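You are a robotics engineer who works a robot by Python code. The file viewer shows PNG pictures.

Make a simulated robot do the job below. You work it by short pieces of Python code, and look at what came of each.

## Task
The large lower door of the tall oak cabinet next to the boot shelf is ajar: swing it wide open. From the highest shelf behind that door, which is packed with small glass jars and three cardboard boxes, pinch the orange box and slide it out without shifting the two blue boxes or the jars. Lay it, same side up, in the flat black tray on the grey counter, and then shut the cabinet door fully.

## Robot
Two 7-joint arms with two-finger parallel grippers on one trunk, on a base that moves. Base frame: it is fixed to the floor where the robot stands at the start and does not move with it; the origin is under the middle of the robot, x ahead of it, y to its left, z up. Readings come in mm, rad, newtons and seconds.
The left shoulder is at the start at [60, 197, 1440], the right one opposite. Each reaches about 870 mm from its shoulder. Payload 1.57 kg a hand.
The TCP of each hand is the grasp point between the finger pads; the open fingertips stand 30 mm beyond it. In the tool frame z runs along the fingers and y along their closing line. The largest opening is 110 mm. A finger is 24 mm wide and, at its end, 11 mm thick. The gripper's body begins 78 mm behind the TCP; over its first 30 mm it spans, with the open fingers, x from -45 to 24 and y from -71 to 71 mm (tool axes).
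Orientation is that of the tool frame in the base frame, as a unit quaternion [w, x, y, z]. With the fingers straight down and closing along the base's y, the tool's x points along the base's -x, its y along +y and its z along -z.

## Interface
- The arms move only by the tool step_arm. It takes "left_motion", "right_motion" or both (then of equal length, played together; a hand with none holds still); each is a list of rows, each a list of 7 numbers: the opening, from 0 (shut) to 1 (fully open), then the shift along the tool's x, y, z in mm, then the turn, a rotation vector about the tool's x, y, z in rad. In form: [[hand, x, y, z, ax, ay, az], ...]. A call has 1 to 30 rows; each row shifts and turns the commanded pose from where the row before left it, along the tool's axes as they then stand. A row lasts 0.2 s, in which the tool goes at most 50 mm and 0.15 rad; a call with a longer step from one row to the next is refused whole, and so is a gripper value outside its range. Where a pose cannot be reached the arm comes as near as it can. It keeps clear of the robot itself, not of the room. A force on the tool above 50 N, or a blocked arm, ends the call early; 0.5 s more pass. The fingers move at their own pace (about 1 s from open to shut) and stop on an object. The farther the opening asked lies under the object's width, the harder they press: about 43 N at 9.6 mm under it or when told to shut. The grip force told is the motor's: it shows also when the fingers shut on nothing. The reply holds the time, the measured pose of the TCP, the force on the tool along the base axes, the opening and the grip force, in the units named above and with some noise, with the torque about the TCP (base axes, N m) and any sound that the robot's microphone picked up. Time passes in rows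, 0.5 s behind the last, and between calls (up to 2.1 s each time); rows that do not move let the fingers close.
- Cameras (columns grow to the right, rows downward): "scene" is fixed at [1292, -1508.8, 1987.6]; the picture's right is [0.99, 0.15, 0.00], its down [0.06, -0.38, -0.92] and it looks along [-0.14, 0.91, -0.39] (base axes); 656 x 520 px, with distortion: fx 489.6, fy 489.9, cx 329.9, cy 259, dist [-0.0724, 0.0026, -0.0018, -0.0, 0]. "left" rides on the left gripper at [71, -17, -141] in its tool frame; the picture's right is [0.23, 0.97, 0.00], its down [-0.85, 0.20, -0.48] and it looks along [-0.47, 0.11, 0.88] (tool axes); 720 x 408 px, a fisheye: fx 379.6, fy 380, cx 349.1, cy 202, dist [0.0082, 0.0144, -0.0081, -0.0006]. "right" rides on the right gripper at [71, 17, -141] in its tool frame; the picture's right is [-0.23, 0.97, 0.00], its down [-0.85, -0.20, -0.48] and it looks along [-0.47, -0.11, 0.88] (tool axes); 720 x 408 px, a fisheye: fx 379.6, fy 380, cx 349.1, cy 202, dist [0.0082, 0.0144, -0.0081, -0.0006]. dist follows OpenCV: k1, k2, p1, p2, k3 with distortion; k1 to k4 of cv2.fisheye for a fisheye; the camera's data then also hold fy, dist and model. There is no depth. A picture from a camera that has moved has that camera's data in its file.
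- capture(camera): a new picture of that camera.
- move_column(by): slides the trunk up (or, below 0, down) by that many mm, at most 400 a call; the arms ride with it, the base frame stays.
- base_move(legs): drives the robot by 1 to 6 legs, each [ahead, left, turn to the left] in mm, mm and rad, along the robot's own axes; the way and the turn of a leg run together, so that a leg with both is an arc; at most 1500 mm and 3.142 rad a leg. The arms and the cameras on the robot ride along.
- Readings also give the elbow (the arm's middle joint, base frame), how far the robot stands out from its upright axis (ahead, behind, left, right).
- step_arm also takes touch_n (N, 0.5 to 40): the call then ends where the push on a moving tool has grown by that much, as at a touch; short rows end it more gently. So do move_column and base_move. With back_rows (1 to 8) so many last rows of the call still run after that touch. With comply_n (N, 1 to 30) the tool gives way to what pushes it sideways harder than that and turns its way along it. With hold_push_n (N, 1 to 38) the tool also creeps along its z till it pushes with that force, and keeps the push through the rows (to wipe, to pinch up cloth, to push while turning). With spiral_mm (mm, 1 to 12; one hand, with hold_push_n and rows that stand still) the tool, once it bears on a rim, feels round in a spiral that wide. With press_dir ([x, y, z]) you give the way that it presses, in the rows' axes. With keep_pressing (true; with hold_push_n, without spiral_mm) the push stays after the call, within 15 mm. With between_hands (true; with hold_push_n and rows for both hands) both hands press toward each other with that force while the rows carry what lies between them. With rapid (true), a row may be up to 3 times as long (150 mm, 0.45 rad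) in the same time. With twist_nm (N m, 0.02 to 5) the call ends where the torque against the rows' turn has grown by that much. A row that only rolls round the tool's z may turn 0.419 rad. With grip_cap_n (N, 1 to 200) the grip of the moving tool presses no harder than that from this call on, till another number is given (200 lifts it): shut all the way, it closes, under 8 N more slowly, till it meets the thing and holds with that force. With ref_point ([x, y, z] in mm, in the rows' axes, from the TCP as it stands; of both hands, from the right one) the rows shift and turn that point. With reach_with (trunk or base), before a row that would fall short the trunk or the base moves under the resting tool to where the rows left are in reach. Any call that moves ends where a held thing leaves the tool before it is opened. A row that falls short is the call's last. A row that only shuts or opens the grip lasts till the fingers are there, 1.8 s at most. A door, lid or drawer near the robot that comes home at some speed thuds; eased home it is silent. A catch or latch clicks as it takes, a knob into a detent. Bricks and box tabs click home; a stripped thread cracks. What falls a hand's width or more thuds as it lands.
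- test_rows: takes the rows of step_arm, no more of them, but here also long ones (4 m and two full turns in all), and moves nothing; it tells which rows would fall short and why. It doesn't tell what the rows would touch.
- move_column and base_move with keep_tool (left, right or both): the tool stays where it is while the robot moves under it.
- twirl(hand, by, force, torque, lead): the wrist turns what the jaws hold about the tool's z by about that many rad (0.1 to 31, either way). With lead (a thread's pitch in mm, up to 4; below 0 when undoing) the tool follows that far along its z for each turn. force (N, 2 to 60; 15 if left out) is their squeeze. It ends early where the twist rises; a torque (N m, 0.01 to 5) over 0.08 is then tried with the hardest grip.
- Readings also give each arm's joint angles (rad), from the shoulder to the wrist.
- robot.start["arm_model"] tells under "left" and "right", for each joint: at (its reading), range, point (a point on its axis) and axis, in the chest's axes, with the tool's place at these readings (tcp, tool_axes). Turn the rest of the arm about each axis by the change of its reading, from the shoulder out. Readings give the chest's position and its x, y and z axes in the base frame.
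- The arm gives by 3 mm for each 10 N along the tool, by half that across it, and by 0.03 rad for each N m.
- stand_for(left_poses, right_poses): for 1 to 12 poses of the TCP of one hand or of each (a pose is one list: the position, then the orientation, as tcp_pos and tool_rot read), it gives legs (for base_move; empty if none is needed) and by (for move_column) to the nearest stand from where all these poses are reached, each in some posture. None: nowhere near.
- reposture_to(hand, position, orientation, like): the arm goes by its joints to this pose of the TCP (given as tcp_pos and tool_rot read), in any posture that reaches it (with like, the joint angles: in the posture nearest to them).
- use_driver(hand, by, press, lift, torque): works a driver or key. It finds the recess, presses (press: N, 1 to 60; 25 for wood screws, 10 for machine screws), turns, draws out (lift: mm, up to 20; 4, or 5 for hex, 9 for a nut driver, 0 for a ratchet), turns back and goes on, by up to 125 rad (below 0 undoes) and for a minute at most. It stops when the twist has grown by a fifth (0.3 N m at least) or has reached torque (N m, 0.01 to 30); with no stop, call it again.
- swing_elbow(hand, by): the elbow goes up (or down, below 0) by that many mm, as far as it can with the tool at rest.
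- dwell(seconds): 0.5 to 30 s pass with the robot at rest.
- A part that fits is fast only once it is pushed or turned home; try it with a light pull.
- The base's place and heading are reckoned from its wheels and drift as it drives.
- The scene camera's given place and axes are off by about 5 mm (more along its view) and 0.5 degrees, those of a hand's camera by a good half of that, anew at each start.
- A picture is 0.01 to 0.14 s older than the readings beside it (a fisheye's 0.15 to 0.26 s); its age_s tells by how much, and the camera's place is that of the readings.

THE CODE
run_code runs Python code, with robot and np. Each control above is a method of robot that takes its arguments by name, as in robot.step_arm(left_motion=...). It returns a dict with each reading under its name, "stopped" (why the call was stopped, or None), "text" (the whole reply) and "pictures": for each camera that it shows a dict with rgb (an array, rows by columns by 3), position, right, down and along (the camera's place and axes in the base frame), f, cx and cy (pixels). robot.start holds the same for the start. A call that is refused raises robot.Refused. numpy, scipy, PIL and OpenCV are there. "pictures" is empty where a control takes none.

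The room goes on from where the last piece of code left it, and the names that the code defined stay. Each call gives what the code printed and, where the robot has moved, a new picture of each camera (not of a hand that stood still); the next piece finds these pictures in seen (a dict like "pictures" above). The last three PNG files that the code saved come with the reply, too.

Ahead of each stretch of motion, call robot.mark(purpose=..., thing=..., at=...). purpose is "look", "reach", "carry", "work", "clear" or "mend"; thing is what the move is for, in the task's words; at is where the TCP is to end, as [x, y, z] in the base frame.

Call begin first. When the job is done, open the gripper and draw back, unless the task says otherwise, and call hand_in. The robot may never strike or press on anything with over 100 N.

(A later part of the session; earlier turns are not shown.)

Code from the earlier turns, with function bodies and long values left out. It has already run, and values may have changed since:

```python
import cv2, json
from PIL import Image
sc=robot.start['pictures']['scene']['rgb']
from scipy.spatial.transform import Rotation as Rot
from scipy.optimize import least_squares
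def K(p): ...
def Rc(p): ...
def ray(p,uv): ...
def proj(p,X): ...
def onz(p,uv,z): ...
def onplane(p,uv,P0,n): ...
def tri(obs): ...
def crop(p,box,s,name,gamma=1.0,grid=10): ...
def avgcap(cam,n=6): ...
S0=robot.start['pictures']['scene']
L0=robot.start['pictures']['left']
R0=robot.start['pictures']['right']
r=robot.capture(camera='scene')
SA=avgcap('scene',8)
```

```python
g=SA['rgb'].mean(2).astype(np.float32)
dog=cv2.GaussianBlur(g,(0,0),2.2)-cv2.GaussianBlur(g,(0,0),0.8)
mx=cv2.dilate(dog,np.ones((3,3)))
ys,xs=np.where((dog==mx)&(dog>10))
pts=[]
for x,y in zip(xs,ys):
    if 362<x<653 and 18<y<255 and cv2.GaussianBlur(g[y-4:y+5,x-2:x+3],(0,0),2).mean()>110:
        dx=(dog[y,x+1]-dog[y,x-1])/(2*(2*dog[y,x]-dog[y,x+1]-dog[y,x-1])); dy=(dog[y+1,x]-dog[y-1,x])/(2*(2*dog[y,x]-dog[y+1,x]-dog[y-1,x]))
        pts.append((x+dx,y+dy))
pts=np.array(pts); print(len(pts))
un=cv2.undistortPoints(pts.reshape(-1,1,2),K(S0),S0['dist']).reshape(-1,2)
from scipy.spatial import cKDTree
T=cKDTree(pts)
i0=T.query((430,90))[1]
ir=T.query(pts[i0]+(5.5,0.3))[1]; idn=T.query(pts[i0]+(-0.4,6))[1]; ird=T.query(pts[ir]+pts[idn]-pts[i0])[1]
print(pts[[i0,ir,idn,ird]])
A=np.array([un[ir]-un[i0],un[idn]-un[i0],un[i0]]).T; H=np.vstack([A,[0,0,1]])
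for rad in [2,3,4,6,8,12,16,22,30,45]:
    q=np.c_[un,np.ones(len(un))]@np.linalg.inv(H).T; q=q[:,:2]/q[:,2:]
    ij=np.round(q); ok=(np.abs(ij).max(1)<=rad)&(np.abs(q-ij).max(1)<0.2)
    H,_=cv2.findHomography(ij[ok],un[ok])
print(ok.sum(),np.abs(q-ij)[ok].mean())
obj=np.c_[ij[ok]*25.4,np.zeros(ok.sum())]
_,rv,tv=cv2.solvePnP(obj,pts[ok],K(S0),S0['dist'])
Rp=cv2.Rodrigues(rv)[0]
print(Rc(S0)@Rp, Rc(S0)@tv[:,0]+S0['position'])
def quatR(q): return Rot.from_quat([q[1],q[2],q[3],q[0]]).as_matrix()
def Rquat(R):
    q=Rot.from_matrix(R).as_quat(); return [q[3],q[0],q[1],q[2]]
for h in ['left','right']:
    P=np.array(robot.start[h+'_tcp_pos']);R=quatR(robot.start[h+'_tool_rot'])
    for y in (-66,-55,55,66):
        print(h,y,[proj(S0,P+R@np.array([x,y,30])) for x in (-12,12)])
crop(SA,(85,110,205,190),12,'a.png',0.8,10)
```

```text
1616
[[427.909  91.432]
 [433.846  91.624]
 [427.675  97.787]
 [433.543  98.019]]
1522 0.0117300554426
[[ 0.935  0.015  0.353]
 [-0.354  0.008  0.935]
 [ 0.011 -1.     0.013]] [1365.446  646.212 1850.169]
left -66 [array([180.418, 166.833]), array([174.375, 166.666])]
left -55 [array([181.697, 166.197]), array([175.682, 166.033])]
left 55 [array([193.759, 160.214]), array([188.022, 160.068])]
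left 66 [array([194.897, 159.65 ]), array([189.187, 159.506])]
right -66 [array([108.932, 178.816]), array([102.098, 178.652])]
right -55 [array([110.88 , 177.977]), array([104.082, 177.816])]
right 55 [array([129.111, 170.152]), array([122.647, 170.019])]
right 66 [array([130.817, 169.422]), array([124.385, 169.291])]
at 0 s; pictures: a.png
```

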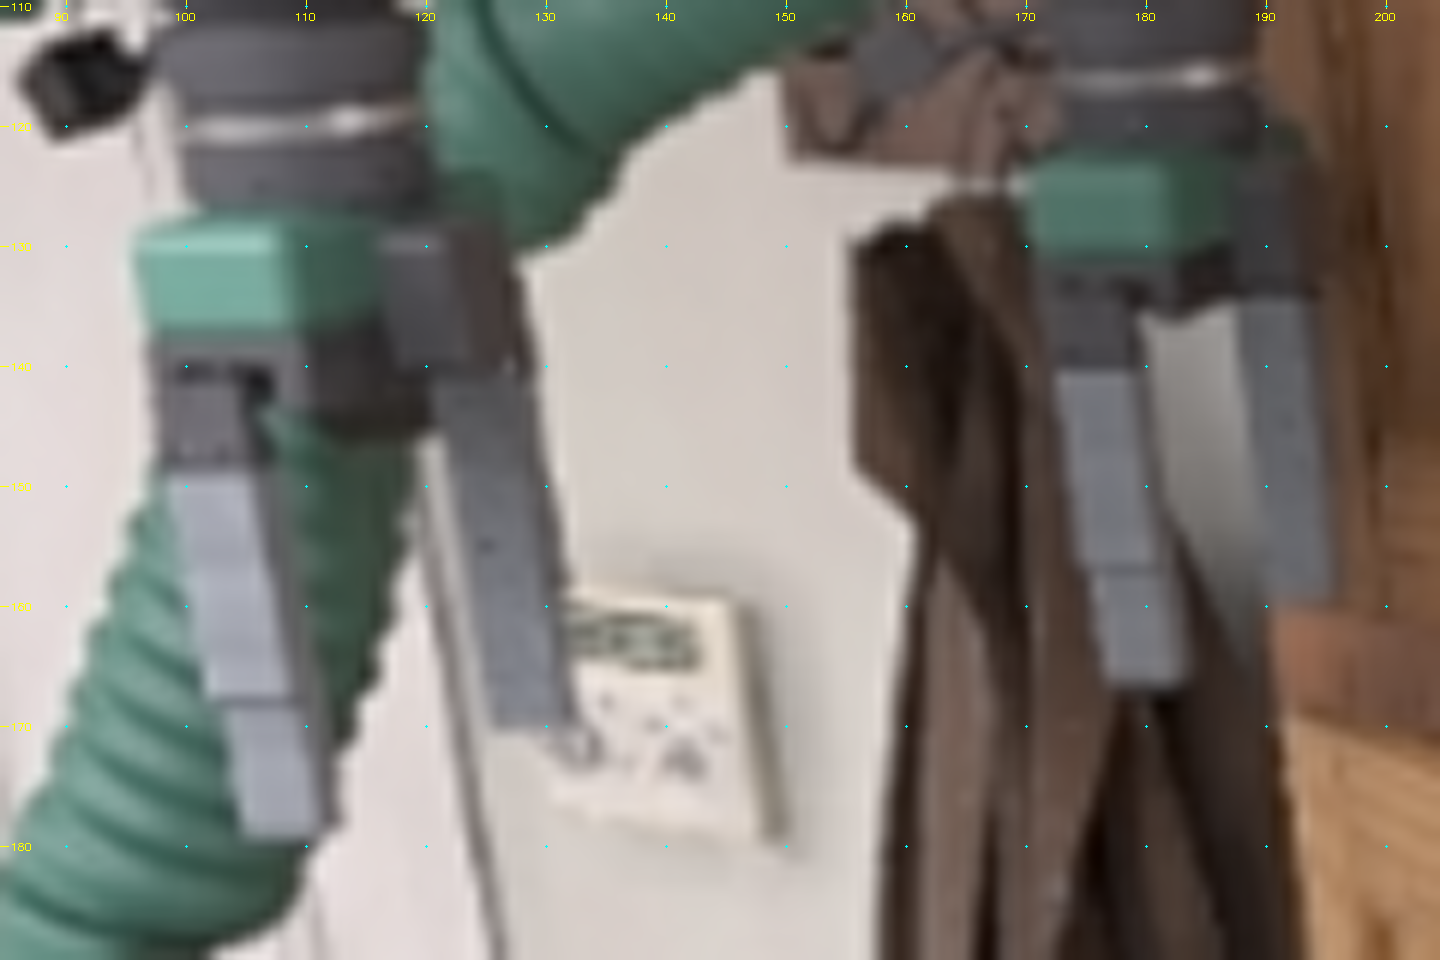

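```python
def adj(p,w,t):
    q=dict(p); R=Rot.from_rotvec(w).as_matrix()@Rc(p)
    q['right'],q['down'],q['along']=R.T; q['position']=p['position']+np.array(t); return q
Pl=np.array(robot.start['left_tcp_pos']);Rl=quatR(robot.start['left_tool_rot'])
Pr=np.array(robot.start['right_tcp_pos']);Rr=quatR(robot.start['right_tool_rot'])
fing=[(Pl+Rl@[0,-66,30],(179.4,166.7)),(Pl+Rl@[0,55,30],(192.7,159.8)),(Pr+Rr@[0,-66,30],(107.7,179.3)),(Pr+Rr@[0,55,30],(128.5,170.3))]
corr=[[('S',(191.6,170)),('L',(535,128))],[('S',(198,186)),('L',(445,139)),('R',(700,128))],[('S',(267,495)),('R',(389,96))],[('S',(228,442)),('R',(445,19)),('L',(378,28))],[('S',(230.5,437)),('R',(437,29)),('L',(367,34))],[('S',(260,479)),('R',(395,88)),('L',(299,75))]]
def cams(x): return dict(S=adj(S0,x[0:3],x[3:6]),L=adj(L0,x[6:9],x[9:12]),R=adj(R0,x[12:15],x[15:18]))
def res(x):
    c=cams(x); r=[]
    r+=list((Rc(c['S'])@Rp)[:2,1]/0.002)
    for X,uv in fing: r+=list((proj(c['S'],X)-uv)/0.6)
    for o in corr:
        ob=[(c[k],uv) for k,uv in o]; X,_=tri(ob)
        for p,uv in ob: r+=list((proj(p,X)-uv)/1.5)
    r+=list(x[0:3]/0.009)+list(x[3:6]/5)+list(x[6:9]/0.006)+list(x[9:12]/3)+list(x[12:15]/0.006)+list(x[15:18]/3)
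    return np.array(r)
sol=least_squares(res,np.zeros(18),x_scale=[.01]*3+[5]*3+[.01]*3+[5]*3+[.01]*3+[5]*3)
print(sol.x,sol.cost); c=cams(sol.x); S=c['S']; xS=sol.x[:6].copy()
for o in corr: print(tri([(c[k],uv) for k,uv in o]))
M=Rc(S)@Rp; print(M, Rc(S)@tv[:,0]+S['position'])
U=M[:,0].copy();U[2]=0;U/=np.linalg.norm(U);Z=np.array([0,0,1.]);N=np.cross(Z,U)
print(U,N,np.degrees(np.arctan2(U[1],U[0])))
for n,uv in dict(cab_foot=(308.5,476),bootleg=(156,385),chairfoot=(298.5,499),wheelL=(188,475)).items(): print(n,onz(S,uv,0))
```

```text
[-0.008  0.015  0.    -0.142 -1.218  0.443 -0.005  0.003  0.    -2.848
 -0.541 -0.891  0.003 -0.006 -0.     1.015 -0.915 -2.7  ] 8.529815587999977
(array([ 422.126,  347.546, 1553.387]), [array([ 0.1, -0.1]), array([-0.2, -0.8])])
(array([ 460.851,  308.48 , 1499.383]), [array([ 0.3, -0.6]), array([ 0.5, -0.5]), array([-1.7, -1. ])])
(array([725.228,  34.235, 118.88 ]), [array([-0.1,  0.1]), array([0.1, 0.1])])
(array([426.174, 347.086, 107.355]), [array([ 0.2, -0.2]), array([-0.7, -0.3]), array([0.3, 0.4])])
(array([460.501, 297.032, 187.549]), [array([-0.9,  0.7]), array([2. , 0.1]), array([-1.3,  0.3])])
(array([685.763,  65.046, 180.245]), [array([-0.5,  0.4]), array([0.8, 1.3]), array([ 0.2, -0.9])])
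[[ 0.935  0.     0.353]
 [-0.353  0.001  0.935]
 [-0.    -1.     0.001]] [1363.105  643.887 1833.198]
[ 0.935 -0.353  0.   ] [ 0.353  0.935 -0.   ] -20.699862429880806
cab_foot [868.663 281.053   0.   ]
bootleg [-271.189  871.011    0.   ]
chairfoot [848.133 132.706  -0.   ]
wheelL [250.233 190.478   0.   ]
at 0 s; pictures: none, as the robot has not moved
```

```python
RM=np.array([U,N,Z]).T
def toR(X): return np.array(X)@RM
def toB(x): return RM@np.array(x,float)
def onn(p,uv,n): return toR(onplane(p,uv,N*n,N))
def onu(p,uv,u): return toR(onplane(p,uv,U*u,U))
def onzr(p,uv,z): return toR(onz(p,uv,z))
print('hinge corner',toR([424,347,1553]),'free bottom',toR([725.2,34.2,119]),'peg',toR([1363,644,1833]),'foot',toR([868.7,281,0]))
print('door top free outer',onzr(S,(238.3,190.3),1553),'inner',onzr(S,(242,189.3),1553))
print('L top edge outer',onzr(c['L'],(535,130),1553),onzr(c['L'],(288,260),1553),'inner',onzr(c['L'],(539,146),1553),onzr(c['L'],(315,266),1553))
print('upper door bl', [onzr(c['L'],(562,149),z) for z in (1585,1590,1595)])
for n in (480,490,500):
    print(n,'upper door',onn(S,(175.5,23),n),onn(S,(272,16.5),n),onn(S,(279,170),n))
for n in (495,505,515):
    print(n,'frame',onn(S,(175,19),n),onn(S,(278.5,11),n),onn(S,(276.5,181),n),onn(S,(294,464),n),onn(S,(299,472),n),onn(S,(267,457),n))
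print('side back top',onu(S,(357,19),713),'side back counter',onu(S,(358,280),713))
print('bootleg',onzr(S,(156,385),0),'chair foot',onzr(S,(298.5,499),0),'chair foot2',onzr(c['R'],(390,205),0))
print('floor line',onzr(S,(210,471),0),onzr(S,(300,519),0),onzr(c['R'],(412,0),0),onzr(c['R'],(360,250),0))
crop(SA,(280,260,656,520),4,'a.png',0.8,20)
crop(SA,(495,320,595,395),12,'b.png',0.7,10)
crop(SA,(0,230,260,520),5,'c.png',0.7,20)
```

```text
hinge corner [ 273.974  474.472 1553.   ] free bottom [666.296 288.331 119.   ] peg [1047.375 1084.21  1833.   ] foot [713.295 569.922   0.   ]
door top free outer [ 654.282  307.486 1553.   ] inner [ 657.465  323.594 1553.   ]
L top edge outer [ 273.293  476.056 1553.   ] [ 453.108  393.828 1553.   ] inner [ 279.518  486.717 1553.   ] [ 446.379  413.388 1553.   ]
upper door bl [array([ 272.106,  479.541, 1585.   ]), array([ 272.458,  475.82 , 1590.   ]), array([ 272.811,  472.099, 1595.   ])]
480 upper door [ 269.307  480.    2106.03 ] [ 710.636  480.    2103.287] [ 706.414  480.    1592.96 ]
490 upper door [ 259.05   490.    2106.852] [ 703.452  490.    2104.09 ] [ 699.201  490.    1590.209]
500 upper door [ 248.792  500.    2107.674] [ 696.267  500.    2104.893] [ 691.987  500.    1587.457]
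495 frame [ 253.554  495.    2121.206] [ 726.999  495.    2119.749] [ 681.424  495.    1546.083] [681.562 495.    136.176] [708.67  495.     96.006] [514.767 495.    100.346]
505 frame [ 243.294  505.    2122.123] [ 720.002  505.    2120.657] [ 674.112  505.    1543.037] [674.252 505.    123.412] [701.546 505.     82.966] [506.307 505.     87.336]
515 frame [ 233.034  515.    2123.041] [ 713.005  515.    2121.564] [ 666.801  515.    1539.991] [666.941 515.    110.649] [694.423 515.     69.925] [497.847 515.     74.325]
side back top [ 713.    1093.876 2121.907] side back counter [ 713.    1117.973  882.481]
bootleg [-561.561  718.925    0.   ] chair foot [746.474 423.931  -0.   ] chair foot2 [1287.958  415.239    0.   ]
floor line [247.89  344.865   0.   ] [814.605 331.118   0.   ] [216.393 337.865   0.   ] [1610.069  295.468    0.   ]
at 0 s; pictures: a.png, b.png, c.png
```

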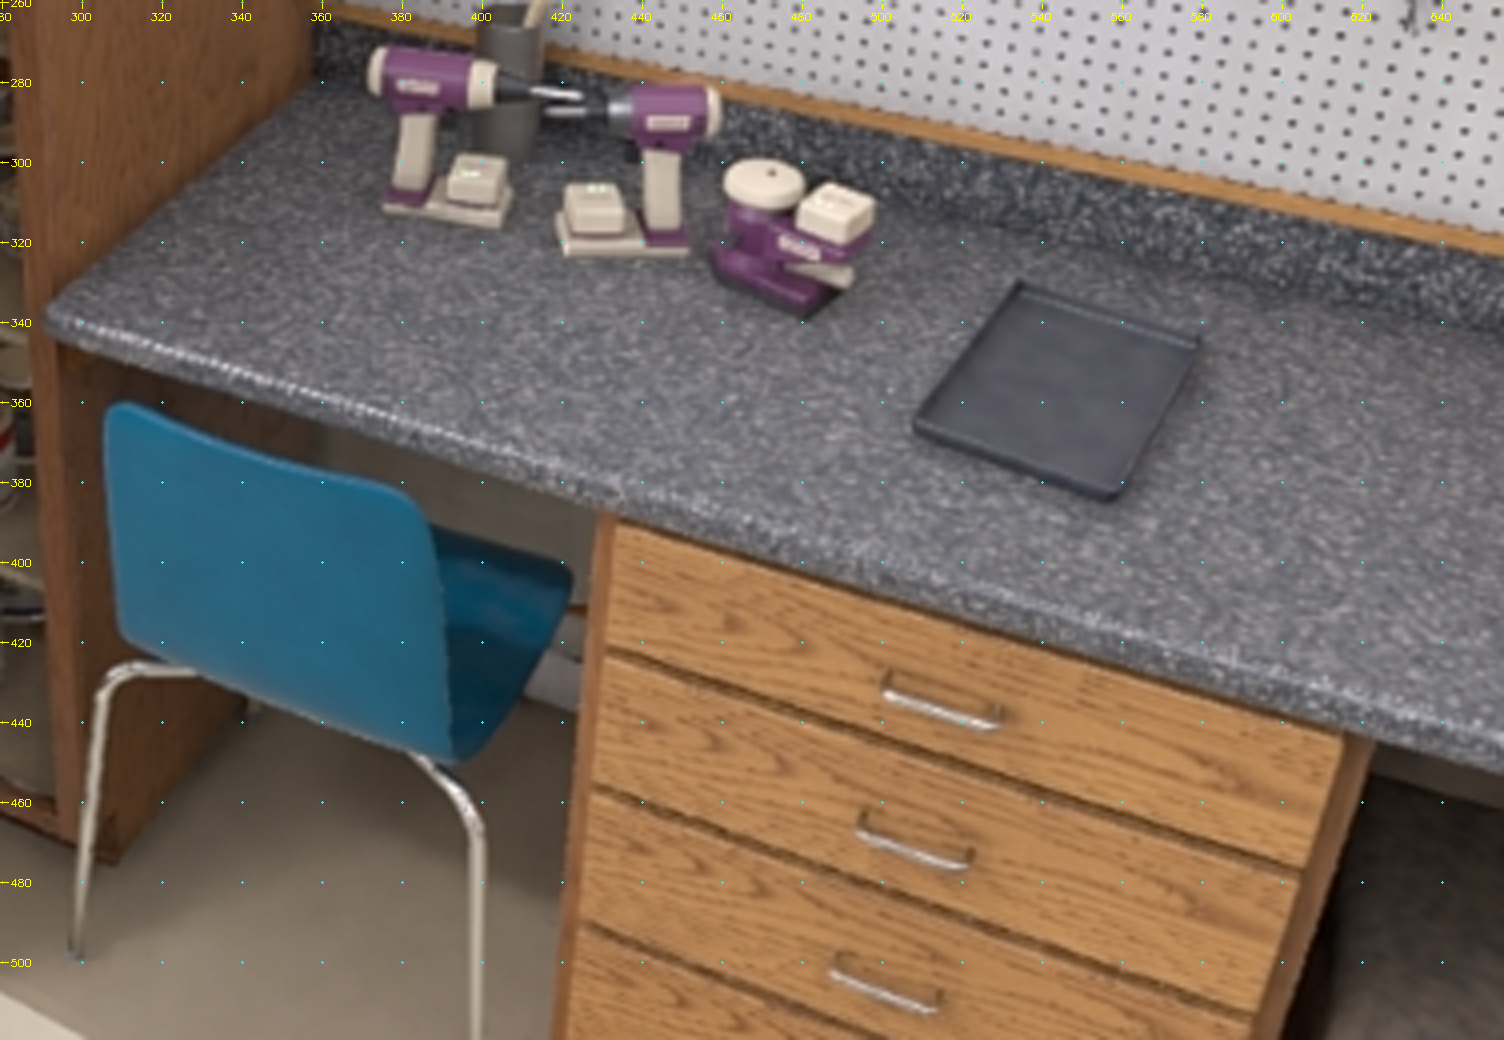

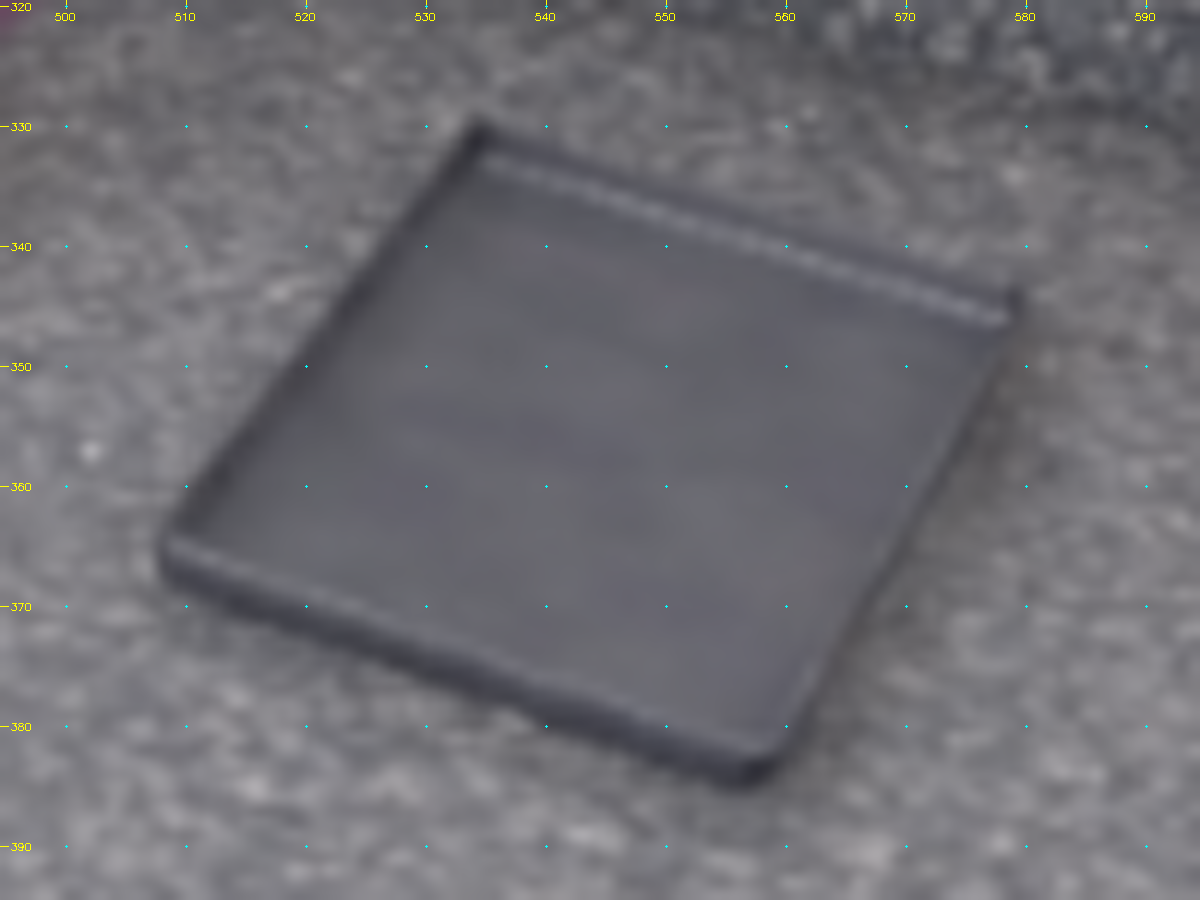

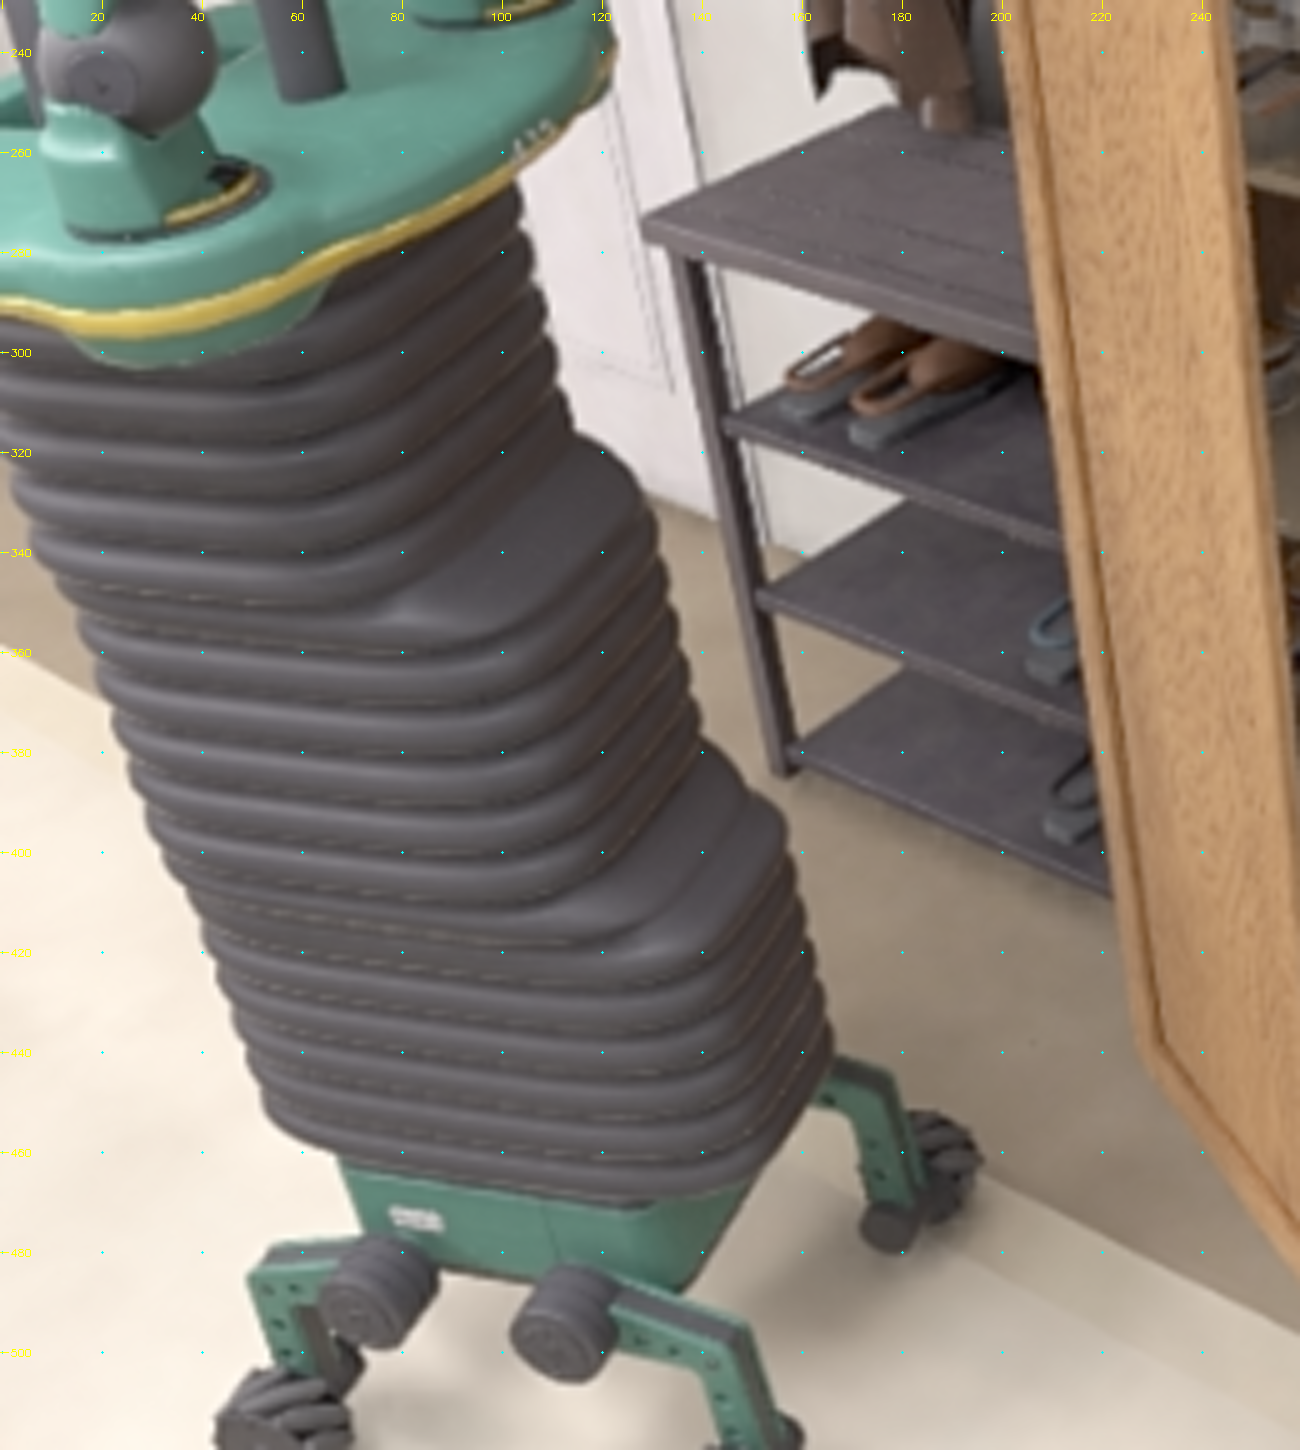

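```python
for uv in [(130,225),(122,165),(97,163),(88,85),(45,340),(120,280),(15,60)]: print(uv,onzr(c['R'],uv,0))
for uv in [(38,40),(30,105),(0,250),(85,330),(55,370)]: print('L',uv,onzr(c['L'],uv,0))
HG=np.array([273.,476.]); a0=np.radians(24.7)
def dirs(a): return np.array([np.cos(a),-np.sin(a),0]),np.array([-np.sin(a),-np.cos(a),0])
e,o=dirs(a0)
for off in (0,15,20,25,30):
    uv=(233.5,198.3) if off==0 else (229.4,198.6)
    X=toR(onplane(S,uv,toB(np.r_[HG,0]+o*off),toB(o))); print('knob',off,X,(X-np.r_[HG,0])@e)
print('upper knob',[onn(S,(267.6,162),n) for n in (450,455,460)])
for n in (500,520,540): print('shelf',onn(S,(250,263.5),n),onn(S,(281,270.5),n))
for z in (900,915,930): print('tray',z,[onzr(S,uv,z) for uv in [(508.5,364.5),(534,329.5),(579.5,343),(558.5,382)]])
print('counter corner',onu(S,(293,336),720),onn(S,(358,280),1075))
for z in (900,914): print([onzr(S,uv,z) for uv in [(293,336),(430,378),(650,443)]])
print('chair',onn(S,(308,361),420),onn(S,(384,384),420))
crop(R0,(0,0,260,408),3,'a.png',0.8,20)
```

```text
(130, 225) [ 1634.034 -1161.385     0.   ]
(122, 165) [ 1217.797 -1146.454     0.   ]
(97, 163) [ 1220.681 -1331.228     0.   ]
(88, 85) [  746.984 -1327.644     0.   ]
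(45, 340) [ 3228.907 -2605.786     0.   ]
(120, 280) [ 2136.671 -1358.595     0.   ]
(15, 60) [  582.475 -1918.762     0.   ]
L (38, 40) [ 1207.132 -1165.517     0.   ]
L (30, 105) [ 1614.777 -1105.48      0.   ]
L (0, 250) [ 3090.671 -1287.084     0.   ]
L (85, 330) [3405.55  -319.297    0.   ]
L (55, 370) [4588.525 -618.974   -0.   ]
knob 0 [ 622.435  315.278 1518.556] 384.62546244313967
knob 15 [ 615.083  302.149 1519.947] 383.4316513923196
knob 20 [ 623.47   292.788 1523.43 ] 394.96287920704935
knob 25 [ 631.857  283.427 1526.913] 406.4941070217787
knob 30 [ 640.243  274.066 1530.396] 418.0253348365079
upper knob [array([ 679.762,  450.   , 1625.635]), array([ 675.984,  455.   , 1624.346]), array([ 672.205,  460.   , 1623.057])]
shelf [ 516.29   500.    1176.146] [ 673.989  500.    1177.373]
shelf [ 499.449  520.    1164.993] [ 659.315  520.    1166.236]
shelf [ 482.609  540.    1153.84 ] [ 644.64  540.   1155.1 ]
tray 900 [array([1562.982,  686.277,  900.   ]), array([1608.596,  993.594,  900.   ]), array([1791.2  ,  968.258,  900.   ]), array([1745.163,  658.333,  900.   ])]
tray 915 [array([1565.452,  663.638,  915.   ]), array([1610.438,  966.718,  915.   ]), array([1790.524,  941.731,  915.   ]), array([1745.122,  636.078,  915.   ])]
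tray 930 [array([1567.923,  640.998,  930.   ]), array([1612.28 ,  939.842,  930.   ]), array([1789.849,  915.204,  930.   ]), array([1745.082,  613.824,  930.   ])]
counter corner [720.    493.585 886.709] [ 734.326 1075.     905.389]
[array([732.337, 476.092, 900.   ]), array([1327.813,  470.899,  900.   ]), array([2036.609,  462.615,  900.   ])]
[array([745.331, 457.666, 914.   ]), array([1333.145,  452.54 ,  914.   ]), array([2032.821,  444.362,  914.   ])]
chair [838.591 420.    844.781] [1170.825  420.     851.612]
at 0 s; pictures: a.png
```

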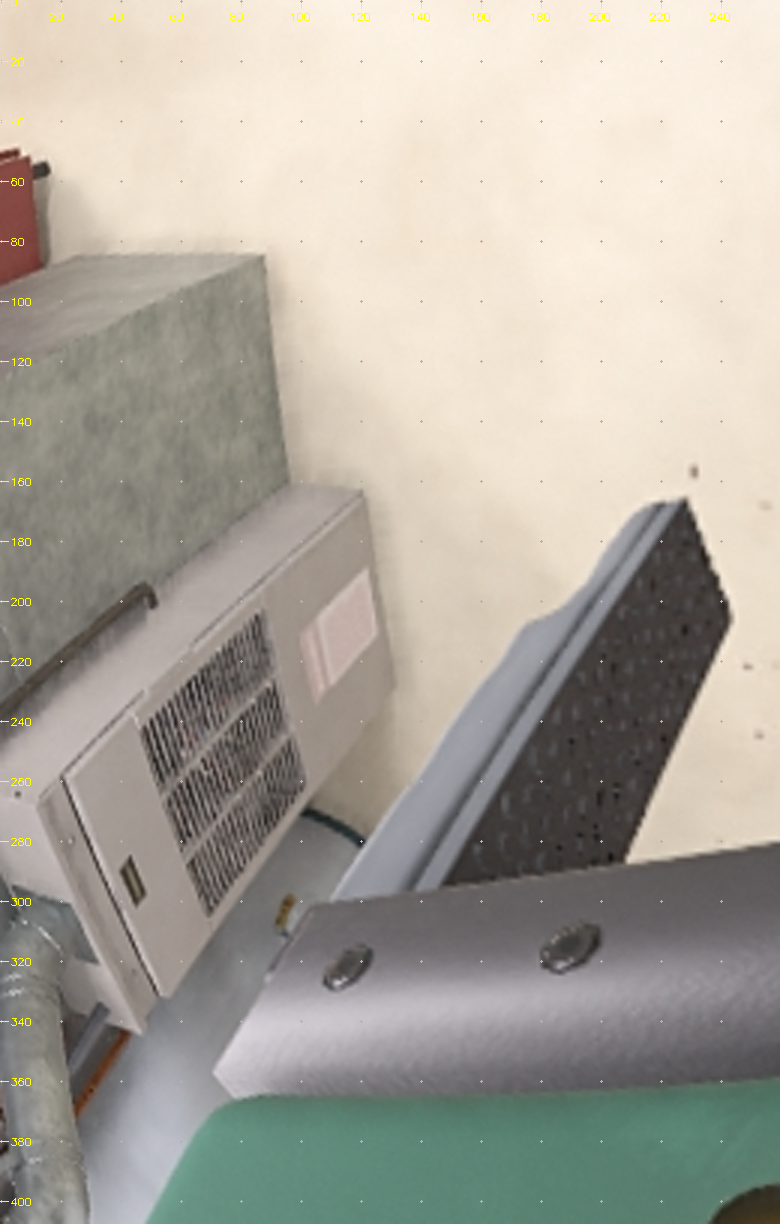

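```python
from scipy.spatial.transform import Slerp
ST=dict(robot.start)
def upd(r,show=True):
    global ST
    ST.update({k:v for k,v in r.items() if k!='pictures'})
    if show: print(r['text'])
    return r
def pose(h): return np.array(ST[h+'_tcp_pos']),quatR(ST[h+'_tool_rot'])
def poseR(h):
    P,R=pose(h); return toR(P),RM.T@R
YAW=np.arctan2(U[1],U[0])
def baseR():
    x,y,t=ST['robot x, y, heading']; p=toR([x,y,0]); return np.array([p[0],p[1],t-YAW])
def r2(t): return np.array([[np.cos(t),-np.sin(t)],[np.sin(t),np.cos(t)]])
def leg(a,b):
    th=b[2]-a[2]; d=r2(-a[2])@(np.array(b[:2])-a[:2]); k=1 if abs(th)<1e-6 else (th/2)/np.sin(th/2)
    v=r2(-th/2)@d*k; return [float(v[0]),float(v[1]),float(th)]
def along(a,l,s):
    th=l[2]*s; k=1 if abs(th)<1e-6 else np.sin(th/2)/(th/2)
    d=r2(a[2]+th/2)@np.array(l[:2])*s*k; return np.array([a[0]+d[0],a[1]+d[1],a[2]+th])
AM=robot.start['arm_model']
def fk(h,q):
    m=AM[h]; R=np.eye(3); t=np.zeros(3); pts=[]
    for i in range(7):
        p=np.array(m['point'][i]); pts.append(R@p+t)
        Ri=Rot.from_rotvec(np.array(m['axis'][i])*(q[i]-m['at'][i])).as_matrix()
        t=t+R@(p-Ri@p); R=R@Ri
    return R@np.array(m['tcp'])+t,R@np.array(m['tool_axes']).T,np.array(pts)
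def chestR(b,z=1439.4):
    Rz=Rot.from_euler('z',b[2]).as_matrix()
    return np.array([b[0],b[1],z])+Rz@np.array([-8,-12.5,0]),Rz@np.array(robot.start['chest axes']).T
def ik(h,P,R,q0,ch):
    lo,hi=np.array(AM[h]['range']).T
    def f(q):
        p,r,_=fk(h,q); return np.r_[(ch[1]@p+ch[0]-P),300*Rot.from_matrix(R.T@ch[1]@r).as_rotvec(),2*(q-q0)]
    s=least_squares(f,np.clip(q0,lo+.03,hi-.03),bounds=(lo+.02,hi-.02)); return s.x,np.linalg.norm(s.fun[:6])
def toolR(head,down):
    # fingers head for room angle `head`, pitched `down` below level; camera underneath / behind
    f=np.array([np.cos(head),np.sin(head),0]); z=f*np.cos(down)-Z*np.sin(down); y=np.cross(Z,f); return np.array([np.cross(y,z),y,z]).T
A=baseR(); B1=np.array([565,-235,np.radians(112)]); l=leg(A,B1); print(A,l)
for s in np.linspace(0,1,9):
    b=along(A,l,s); f=lambda x,y:np.round(b[:2]+r2(b[2])@[x,y])
    print(np.round(b,1),'LH',f(460,231),'RH',f(368,-84),'wheels',f(300,300),f(300,-300),f(-300,-300),f(-300,300))
ch=chestR(B1); q=np.array(ST['left_joint angles'])
print(chestR(A)[1]@fk('left',q)[0]+chestR(A)[0],poseR('left')[0])
for dn in (90,70):
  q=np.array(ST['left_joint angles'])
  for a in (25,40,55,70,85,100,110):
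    e,o=dirs(np.radians(a)); P=np.r_[HG,1535]+400*e+22*o
    q,er=ik('left',P,toolR(np.radians(90-a),np.radians(dn)),q,ch); print(dn,a,P.round(),q,round(er,1))
q=np.array(ST['right_joint angles'])
for P in [(490,250,1400),(490,400,1260),(490,560,1190)]:
    q,er=ik('right',np.array(P),toolR(np.pi/2,np.radians(45)),q,ch); print(P,q,round(er,1))
```

```text
[ 2.459 -0.567  0.36 ] [12.50794210526174, -679.009246383853, 1.5944880081223554]
[ 2.5 -0.6  0.4] LH [351. 378.] RH [376.  51.] wheels [177. 386.] [ 389. -176.] [-173. -387.] [-384.  174.]
[ 41.5 -75.8   0.6] LH [309. 364.] RH [398.  48.] wheels [136. 338.] [ 455. -171.] [ -54. -489.] [-372.   19.]
[  94.6 -141.8    0.8] LH [269. 342.] RH [419.  50.] wheels [106. 282.] [ 519. -153.] [  83. -566.] [-330. -131.]
[ 159.8 -196.     1. ] LH [235. 313.] RH [440.  57.] wheels [ 87. 222.] [ 578. -123.] [ 233. -614.] [-258. -269.]
[ 234.4 -236.2    1.2] LH [208. 278.] RH [459.  67.] wheels [ 80. 159.] [630. -82.] [ 389. -631.] [-161. -391.]
[ 315.4 -260.9    1.4] LH [187. 238.] RH [476.  81.] wheels [86. 96.] [672. -31.] [ 545. -618.] [ -41. -490.]
[ 399.8 -269.     1.6] LH [176. 194.] RH [489.  98.] wheels [104.  35.] [704.  27.] [ 695. -573.] [  95. -565.]
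[ 484.1 -260.3    1.8] LH [173. 149.] RH [499. 117.] wheels [134. -20.] [724.  90.] [ 834. -500.] [ 244. -610.]
[ 565. -235.    2.] LH [179. 105.] RH [505. 138.] wheels [174. -69.] [731. 156.] [ 956. -401.] [ 399. -626.]
[ 352.255  394.269 1632.088] [ 348.582  378.872 1638.3  ]
90 25 [ 626.  287. 1535.] [-0.823  0.928  0.133  0.228 -0.118  1.878  0.035] 55.1
90 40 [ 565.  202. 1535.] [-0.728  0.616  0.182  0.729 -0.108  1.803 -0.229] 0.0
90 55 [ 484.  136. 1535.] [-0.569  0.218  0.153  1.33  -0.033  1.596 -0.625] 0.0
90 70 [ 389.   93. 1535.] [-0.438  0.009  0.029  1.584 -0.     1.549 -1.138] 0.0
90 85 [ 286.   76. 1535.] [-0.296 -0.023 -0.13   1.619 -0.003  1.545 -1.701] 0.0
90 100 [ 182.   86. 1535.] [-0.101  0.132 -0.227  1.442  0.03   1.571 -2.254] 0.0
90 110 [ 116.  108. 1535.] [ 0.046  0.323 -0.233  1.19   0.074  1.636 -2.566] 0.0
70 25 [ 626.  287. 1535.] [ 1.842 -0.294  2.546  1.381  0.227  1.019 -0.125] 77.6
70 40 [ 565.  202. 1535.] [ 1.937 -0.288  2.546  1.331  0.319  1.258 -0.48 ] 0.0
70 55 [ 484.  136. 1535.] [ 1.969 -0.002  2.514  1.639  0.262  1.262 -0.848] 0.0
70 70 [ 389.   93. 1535.] [ 2.041  0.115  2.351  1.724  0.258  1.406 -1.327] 0.0
70 85 [ 286.   76. 1535.] [ 1.351  0.398  1.662  1.595 -0.047  1.577 -1.55 ] 0.1
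70 100 [ 182.   86. 1535.] [ 1.041  0.67   1.442  1.235 -0.334  1.858 -1.828] 0.0
70 110 [ 116.  108. 1535.] [ 0.524  0.603  0.455  0.85  -0.024  1.987 -2.418] 7.1
(490, 250, 1400) [-0.446  0.026  0.078  2.263 -1.156  0.656  1.797] 0.1
(490, 400, 1260) [-0.207  0.622  0.028  1.937 -1.799  0.444  2.273] 0.1
(490, 560, 1190) [ 0.054  1.129  0.204  1.188 -1.472  0.427  1.63 ] 0.1
at 0 s; pictures: none, as the robot has not moved
```

```python
Rch0=np.array(robot.start['chest axes']).T; off0=np.array(robot.start['chest position'])-[2.1,-1.4,1439.4]
def chestR(b,z=1439.4):
    Rz=Rot.from_euler('z',b[2]).as_matrix()
    return np.array([b[0],b[1],z])+Rz@(2*off0),Rz@Rch0@Rch0
q=np.array(ST['left_joint angles'])
print(chestR(A)[1]@fk('left',q)[0]+chestR(A)[0],poseR('left')[0])
for B1 in [np.array([550,-255,np.radians(102)]),np.array([570,-245,np.radians(106)])]:
  ch=chestR(B1); print('stand',B1,'front clearance',(HG-B1[:2])@r2(B1[2])[:,0]-300-433)
  for dn in (60,):
    q=np.array(ST['left_joint angles'])
    for a in (25,40,55,70,85,100,110):
        e,o=dirs(np.radians(a)); P=np.r_[HG,1535]+400*e+32*o
        q,er=ik('left',P,toolR(np.radians(90-a),np.radians(dn)),q,ch); print(dn,a,P.round(),q,round(er,1))
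  q=np.array(ST['right_joint angles'])
  for P in [(480,250,1400),(480,400,1260),(480,580,1190)]:
    q,er=ik('right',np.array(P),toolR(np.pi/2,np.radians(40)),q,ch); print(P,q,round(er,1))
```

```text
[ 348.604  377.694 1636.522] [ 348.582  378.872 1638.3  ]
stand [ 550.   -255.      1.78] front clearance 39.61743449293135
60 25 [ 622.  278. 1535.] [-0.478  0.41   0.302  1.182 -0.174  1.044  0.129] 0.0
60 40 [ 559.  194. 1535.] [-0.317  0.065  0.236  1.633  0.208  0.96  -0.433] 0.0
60 55 [ 476.  130. 1535.] [-0.246 -0.131  0.011  1.845  0.464  1.133 -1.046] 0.0
60 70 [ 380.   89. 1535.] [-0.131 -0.127 -0.214  1.841  0.511  1.419 -1.589] 0.0
60 85 [ 276.   75. 1535.] [ 0.065  0.086 -0.34   1.62   0.486  1.716 -2.095] 0.0
60 100 [ 172.   88. 1535.] [ 0.384  0.429 -0.194  1.158  0.411  1.987 -2.446] 0.1
60 110 [ 106.  111. 1535.] [ 0.842  0.648  0.608  0.929  0.003  1.987 -2.39 ] 33.5
(480, 250, 1400) [-0.549  0.201  0.117  2.108 -1.343  0.669  1.917] 0.1
(480, 400, 1260) [-0.378  0.772  0.035  1.71  -1.791  0.49   2.219] 0.0
(480, 580, 1190) [-0.139  1.555  0.507  0.389 -1.317  0.605  1.048] 0.5
stand [ 570.   -245.      1.85] front clearance 41.93397744917661
60 25 [ 622.  278. 1535.] [-0.479  0.39   0.334  1.214 -0.159  1.032  0.088] 0.0
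60 40 [ 559.  194. 1535.] [-0.315  0.055  0.253  1.643  0.24   0.971 -0.499] 0.0
60 55 [ 476.  130. 1535.] [-0.231 -0.122  0.029  1.836  0.483  1.163 -1.112] 0.0
60 70 [ 380.   89. 1535.] [-0.101 -0.094 -0.18   1.81   0.519  1.452 -1.647] 0.0
60 85 [ 276.   75. 1535.] [ 0.097  0.132 -0.282  1.565  0.484  1.744 -2.131] 0.0
60 100 [ 172.   88. 1535.] [ 0.611  0.496  0.246  1.061  0.259  1.987 -2.335] 0.3
60 110 [ 106.  111. 1535.] [ 0.763  0.671  0.566  0.887  0.001  1.987 -2.427] 42.4
(480, 250, 1400) [-0.556  0.19   0.116  2.124 -1.314  0.722  1.947] 0.1
(480, 400, 1260) [-0.369  0.748  0.024  1.761 -1.783  0.523  2.264] 0.0
(480, 580, 1190) [-0.082  1.405  0.353  0.689 -1.395  0.555  1.343] 0.2
at 0 s; pictures: none, as the robot has not moved
```

```python
B1=np.array([578,-250,np.radians(107)]); ch=chestR(B1)
q=np.array(ST['left_joint angles']); ok=True
for a in (25,55,85,100,105):
    e,o=dirs(np.radians(a)); P=np.r_[HG,1535]+400*e+30*o
    q,er=ik('left',P,toolR(np.radians(90-a),np.radians(68)),q,ch); print(a,q,round(er,1)); ok&=(er<3 or a>100)
l=leg(baseR(),B1); print(l)
if ok:
    robot.mark(purpose='reach',thing='large lower door of the tall oak cabinet',at=list(toB(np.r_[B1[:2]+r2(B1[2])@[460,231],1638])))
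    r=upd(robot.base_move(legs=[l])); print(baseR(),poseR('left')[0],poseR('right')[0])
```

```text
25 [-0.564  0.553  0.266  0.906 -0.146  1.311  0.044] 0.0
55 [-0.35  -0.035 -0.013  1.698  0.328  1.256 -0.985] 0.0
85 [ 0.05   0.117 -0.237  1.533  0.372  1.686 -2.06 ] 0.0
100 [ 0.267  0.447 -0.228  1.085  0.342  1.933 -2.459] 0.0
105 [ 0.653  0.604  0.454  0.876  0.024  1.987 -2.357] 4.5
[33.11277874783607, -690.0308623514334, 1.5072215455226385]
clock: 4.8
left_tcp_pos: [234.3, 43.1, 1637.0]
left_tool_rot: [0.0, -0.692, 0.722, 0.001]
left_contact_force: [0.2, 0.1, -1.2]
left_torque: [0.02, 0.04, 0.0]
left_gripper_width: 110.1
left_grip_force: 0.0
left_joint angles: [0.112, 0.328, 0.035, 0.822, -0.014, 1.988, -0.084]
left_elbow: [246.0, -228.6, 1723.5]
right_tcp_pos: [544.4, -61.5, 1665.0]
right_tool_rot: [-0.001, -0.692, 0.722, 0.003]
right_contact_force: [0.0, -0.9, -0.6]
right_torque: [0.01, 0.01, 0.0]
right_gripper_width: 109.8
right_grip_force: 0.2
right_joint angles: [-0.347, 0.093, 0.012, 1.038, 0.0, 2.005, 0.361]
right_elbow: [631.8, -317.9, 1744.8]
trunk travel left (down, up): [-935.0, 55.0]
robot x, y, heading: [447.4, -429.6, 1.527]
stands out: [509.0, 297.0, 305.0, 283.0]
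chest position: [449.0, -426.6, 1438.2]
chest axes: [[0.0421, 0.9991, -0.0018], [-0.9991, 0.0421, -0.0001], [-0.0001, 0.0018, 1.0]]
cut short: leg 1
[ 570.37  -243.723    1.888] [ 203.94   123.136 1637.   ] [ 530.995  134.901 1665.   ]
at 5 s; pictures: scene, right, left
```

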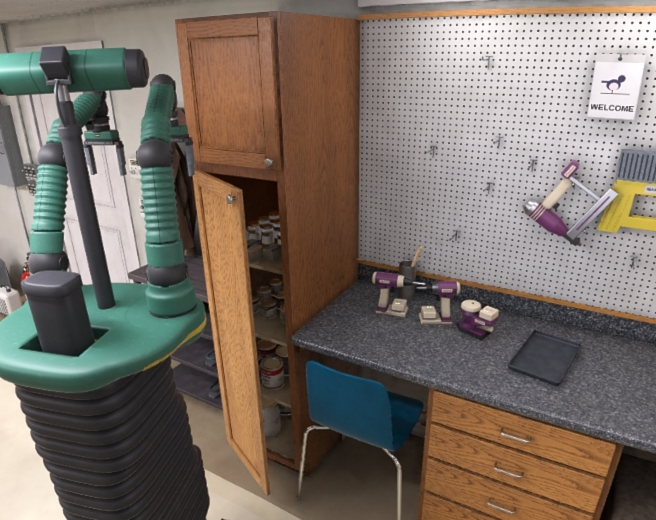

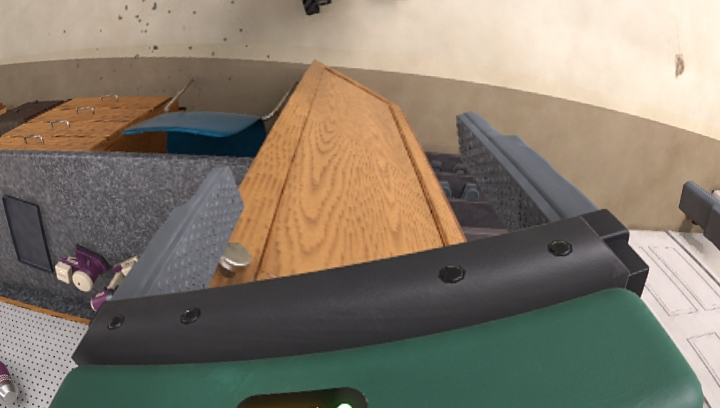

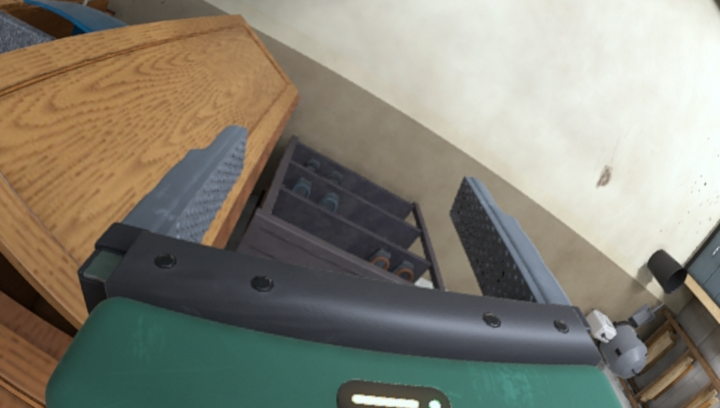

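```python
print(r['stopped'])
S1=avgcap('scene',6);R1=avgcap('right',4);L1=avgcap('left',4)
ST1=dict(ST)
for h in ['left','right']:
    P,R=pose(h)
    for y in (-60.5,60.5): print(h,y,proj(S,P+R@np.array([0,y,30])))
crop(S1,(70,110,210,210),10,'a.png',0.8,10)
crop(R1,(190,40,480,300),5,'b.png',0.8,20)
crop(R1,(0,170,130,300),8,'c.png',0.7,10)
```

```text
None
left -60.5 [120.91  174.179]
left 60.5 [ 91.554 173.43 ]
right -60.5 [189.313 174.539]
right 60.5 [155.323 173.443]
at 5 s; pictures: a.png, b.png, c.png
```

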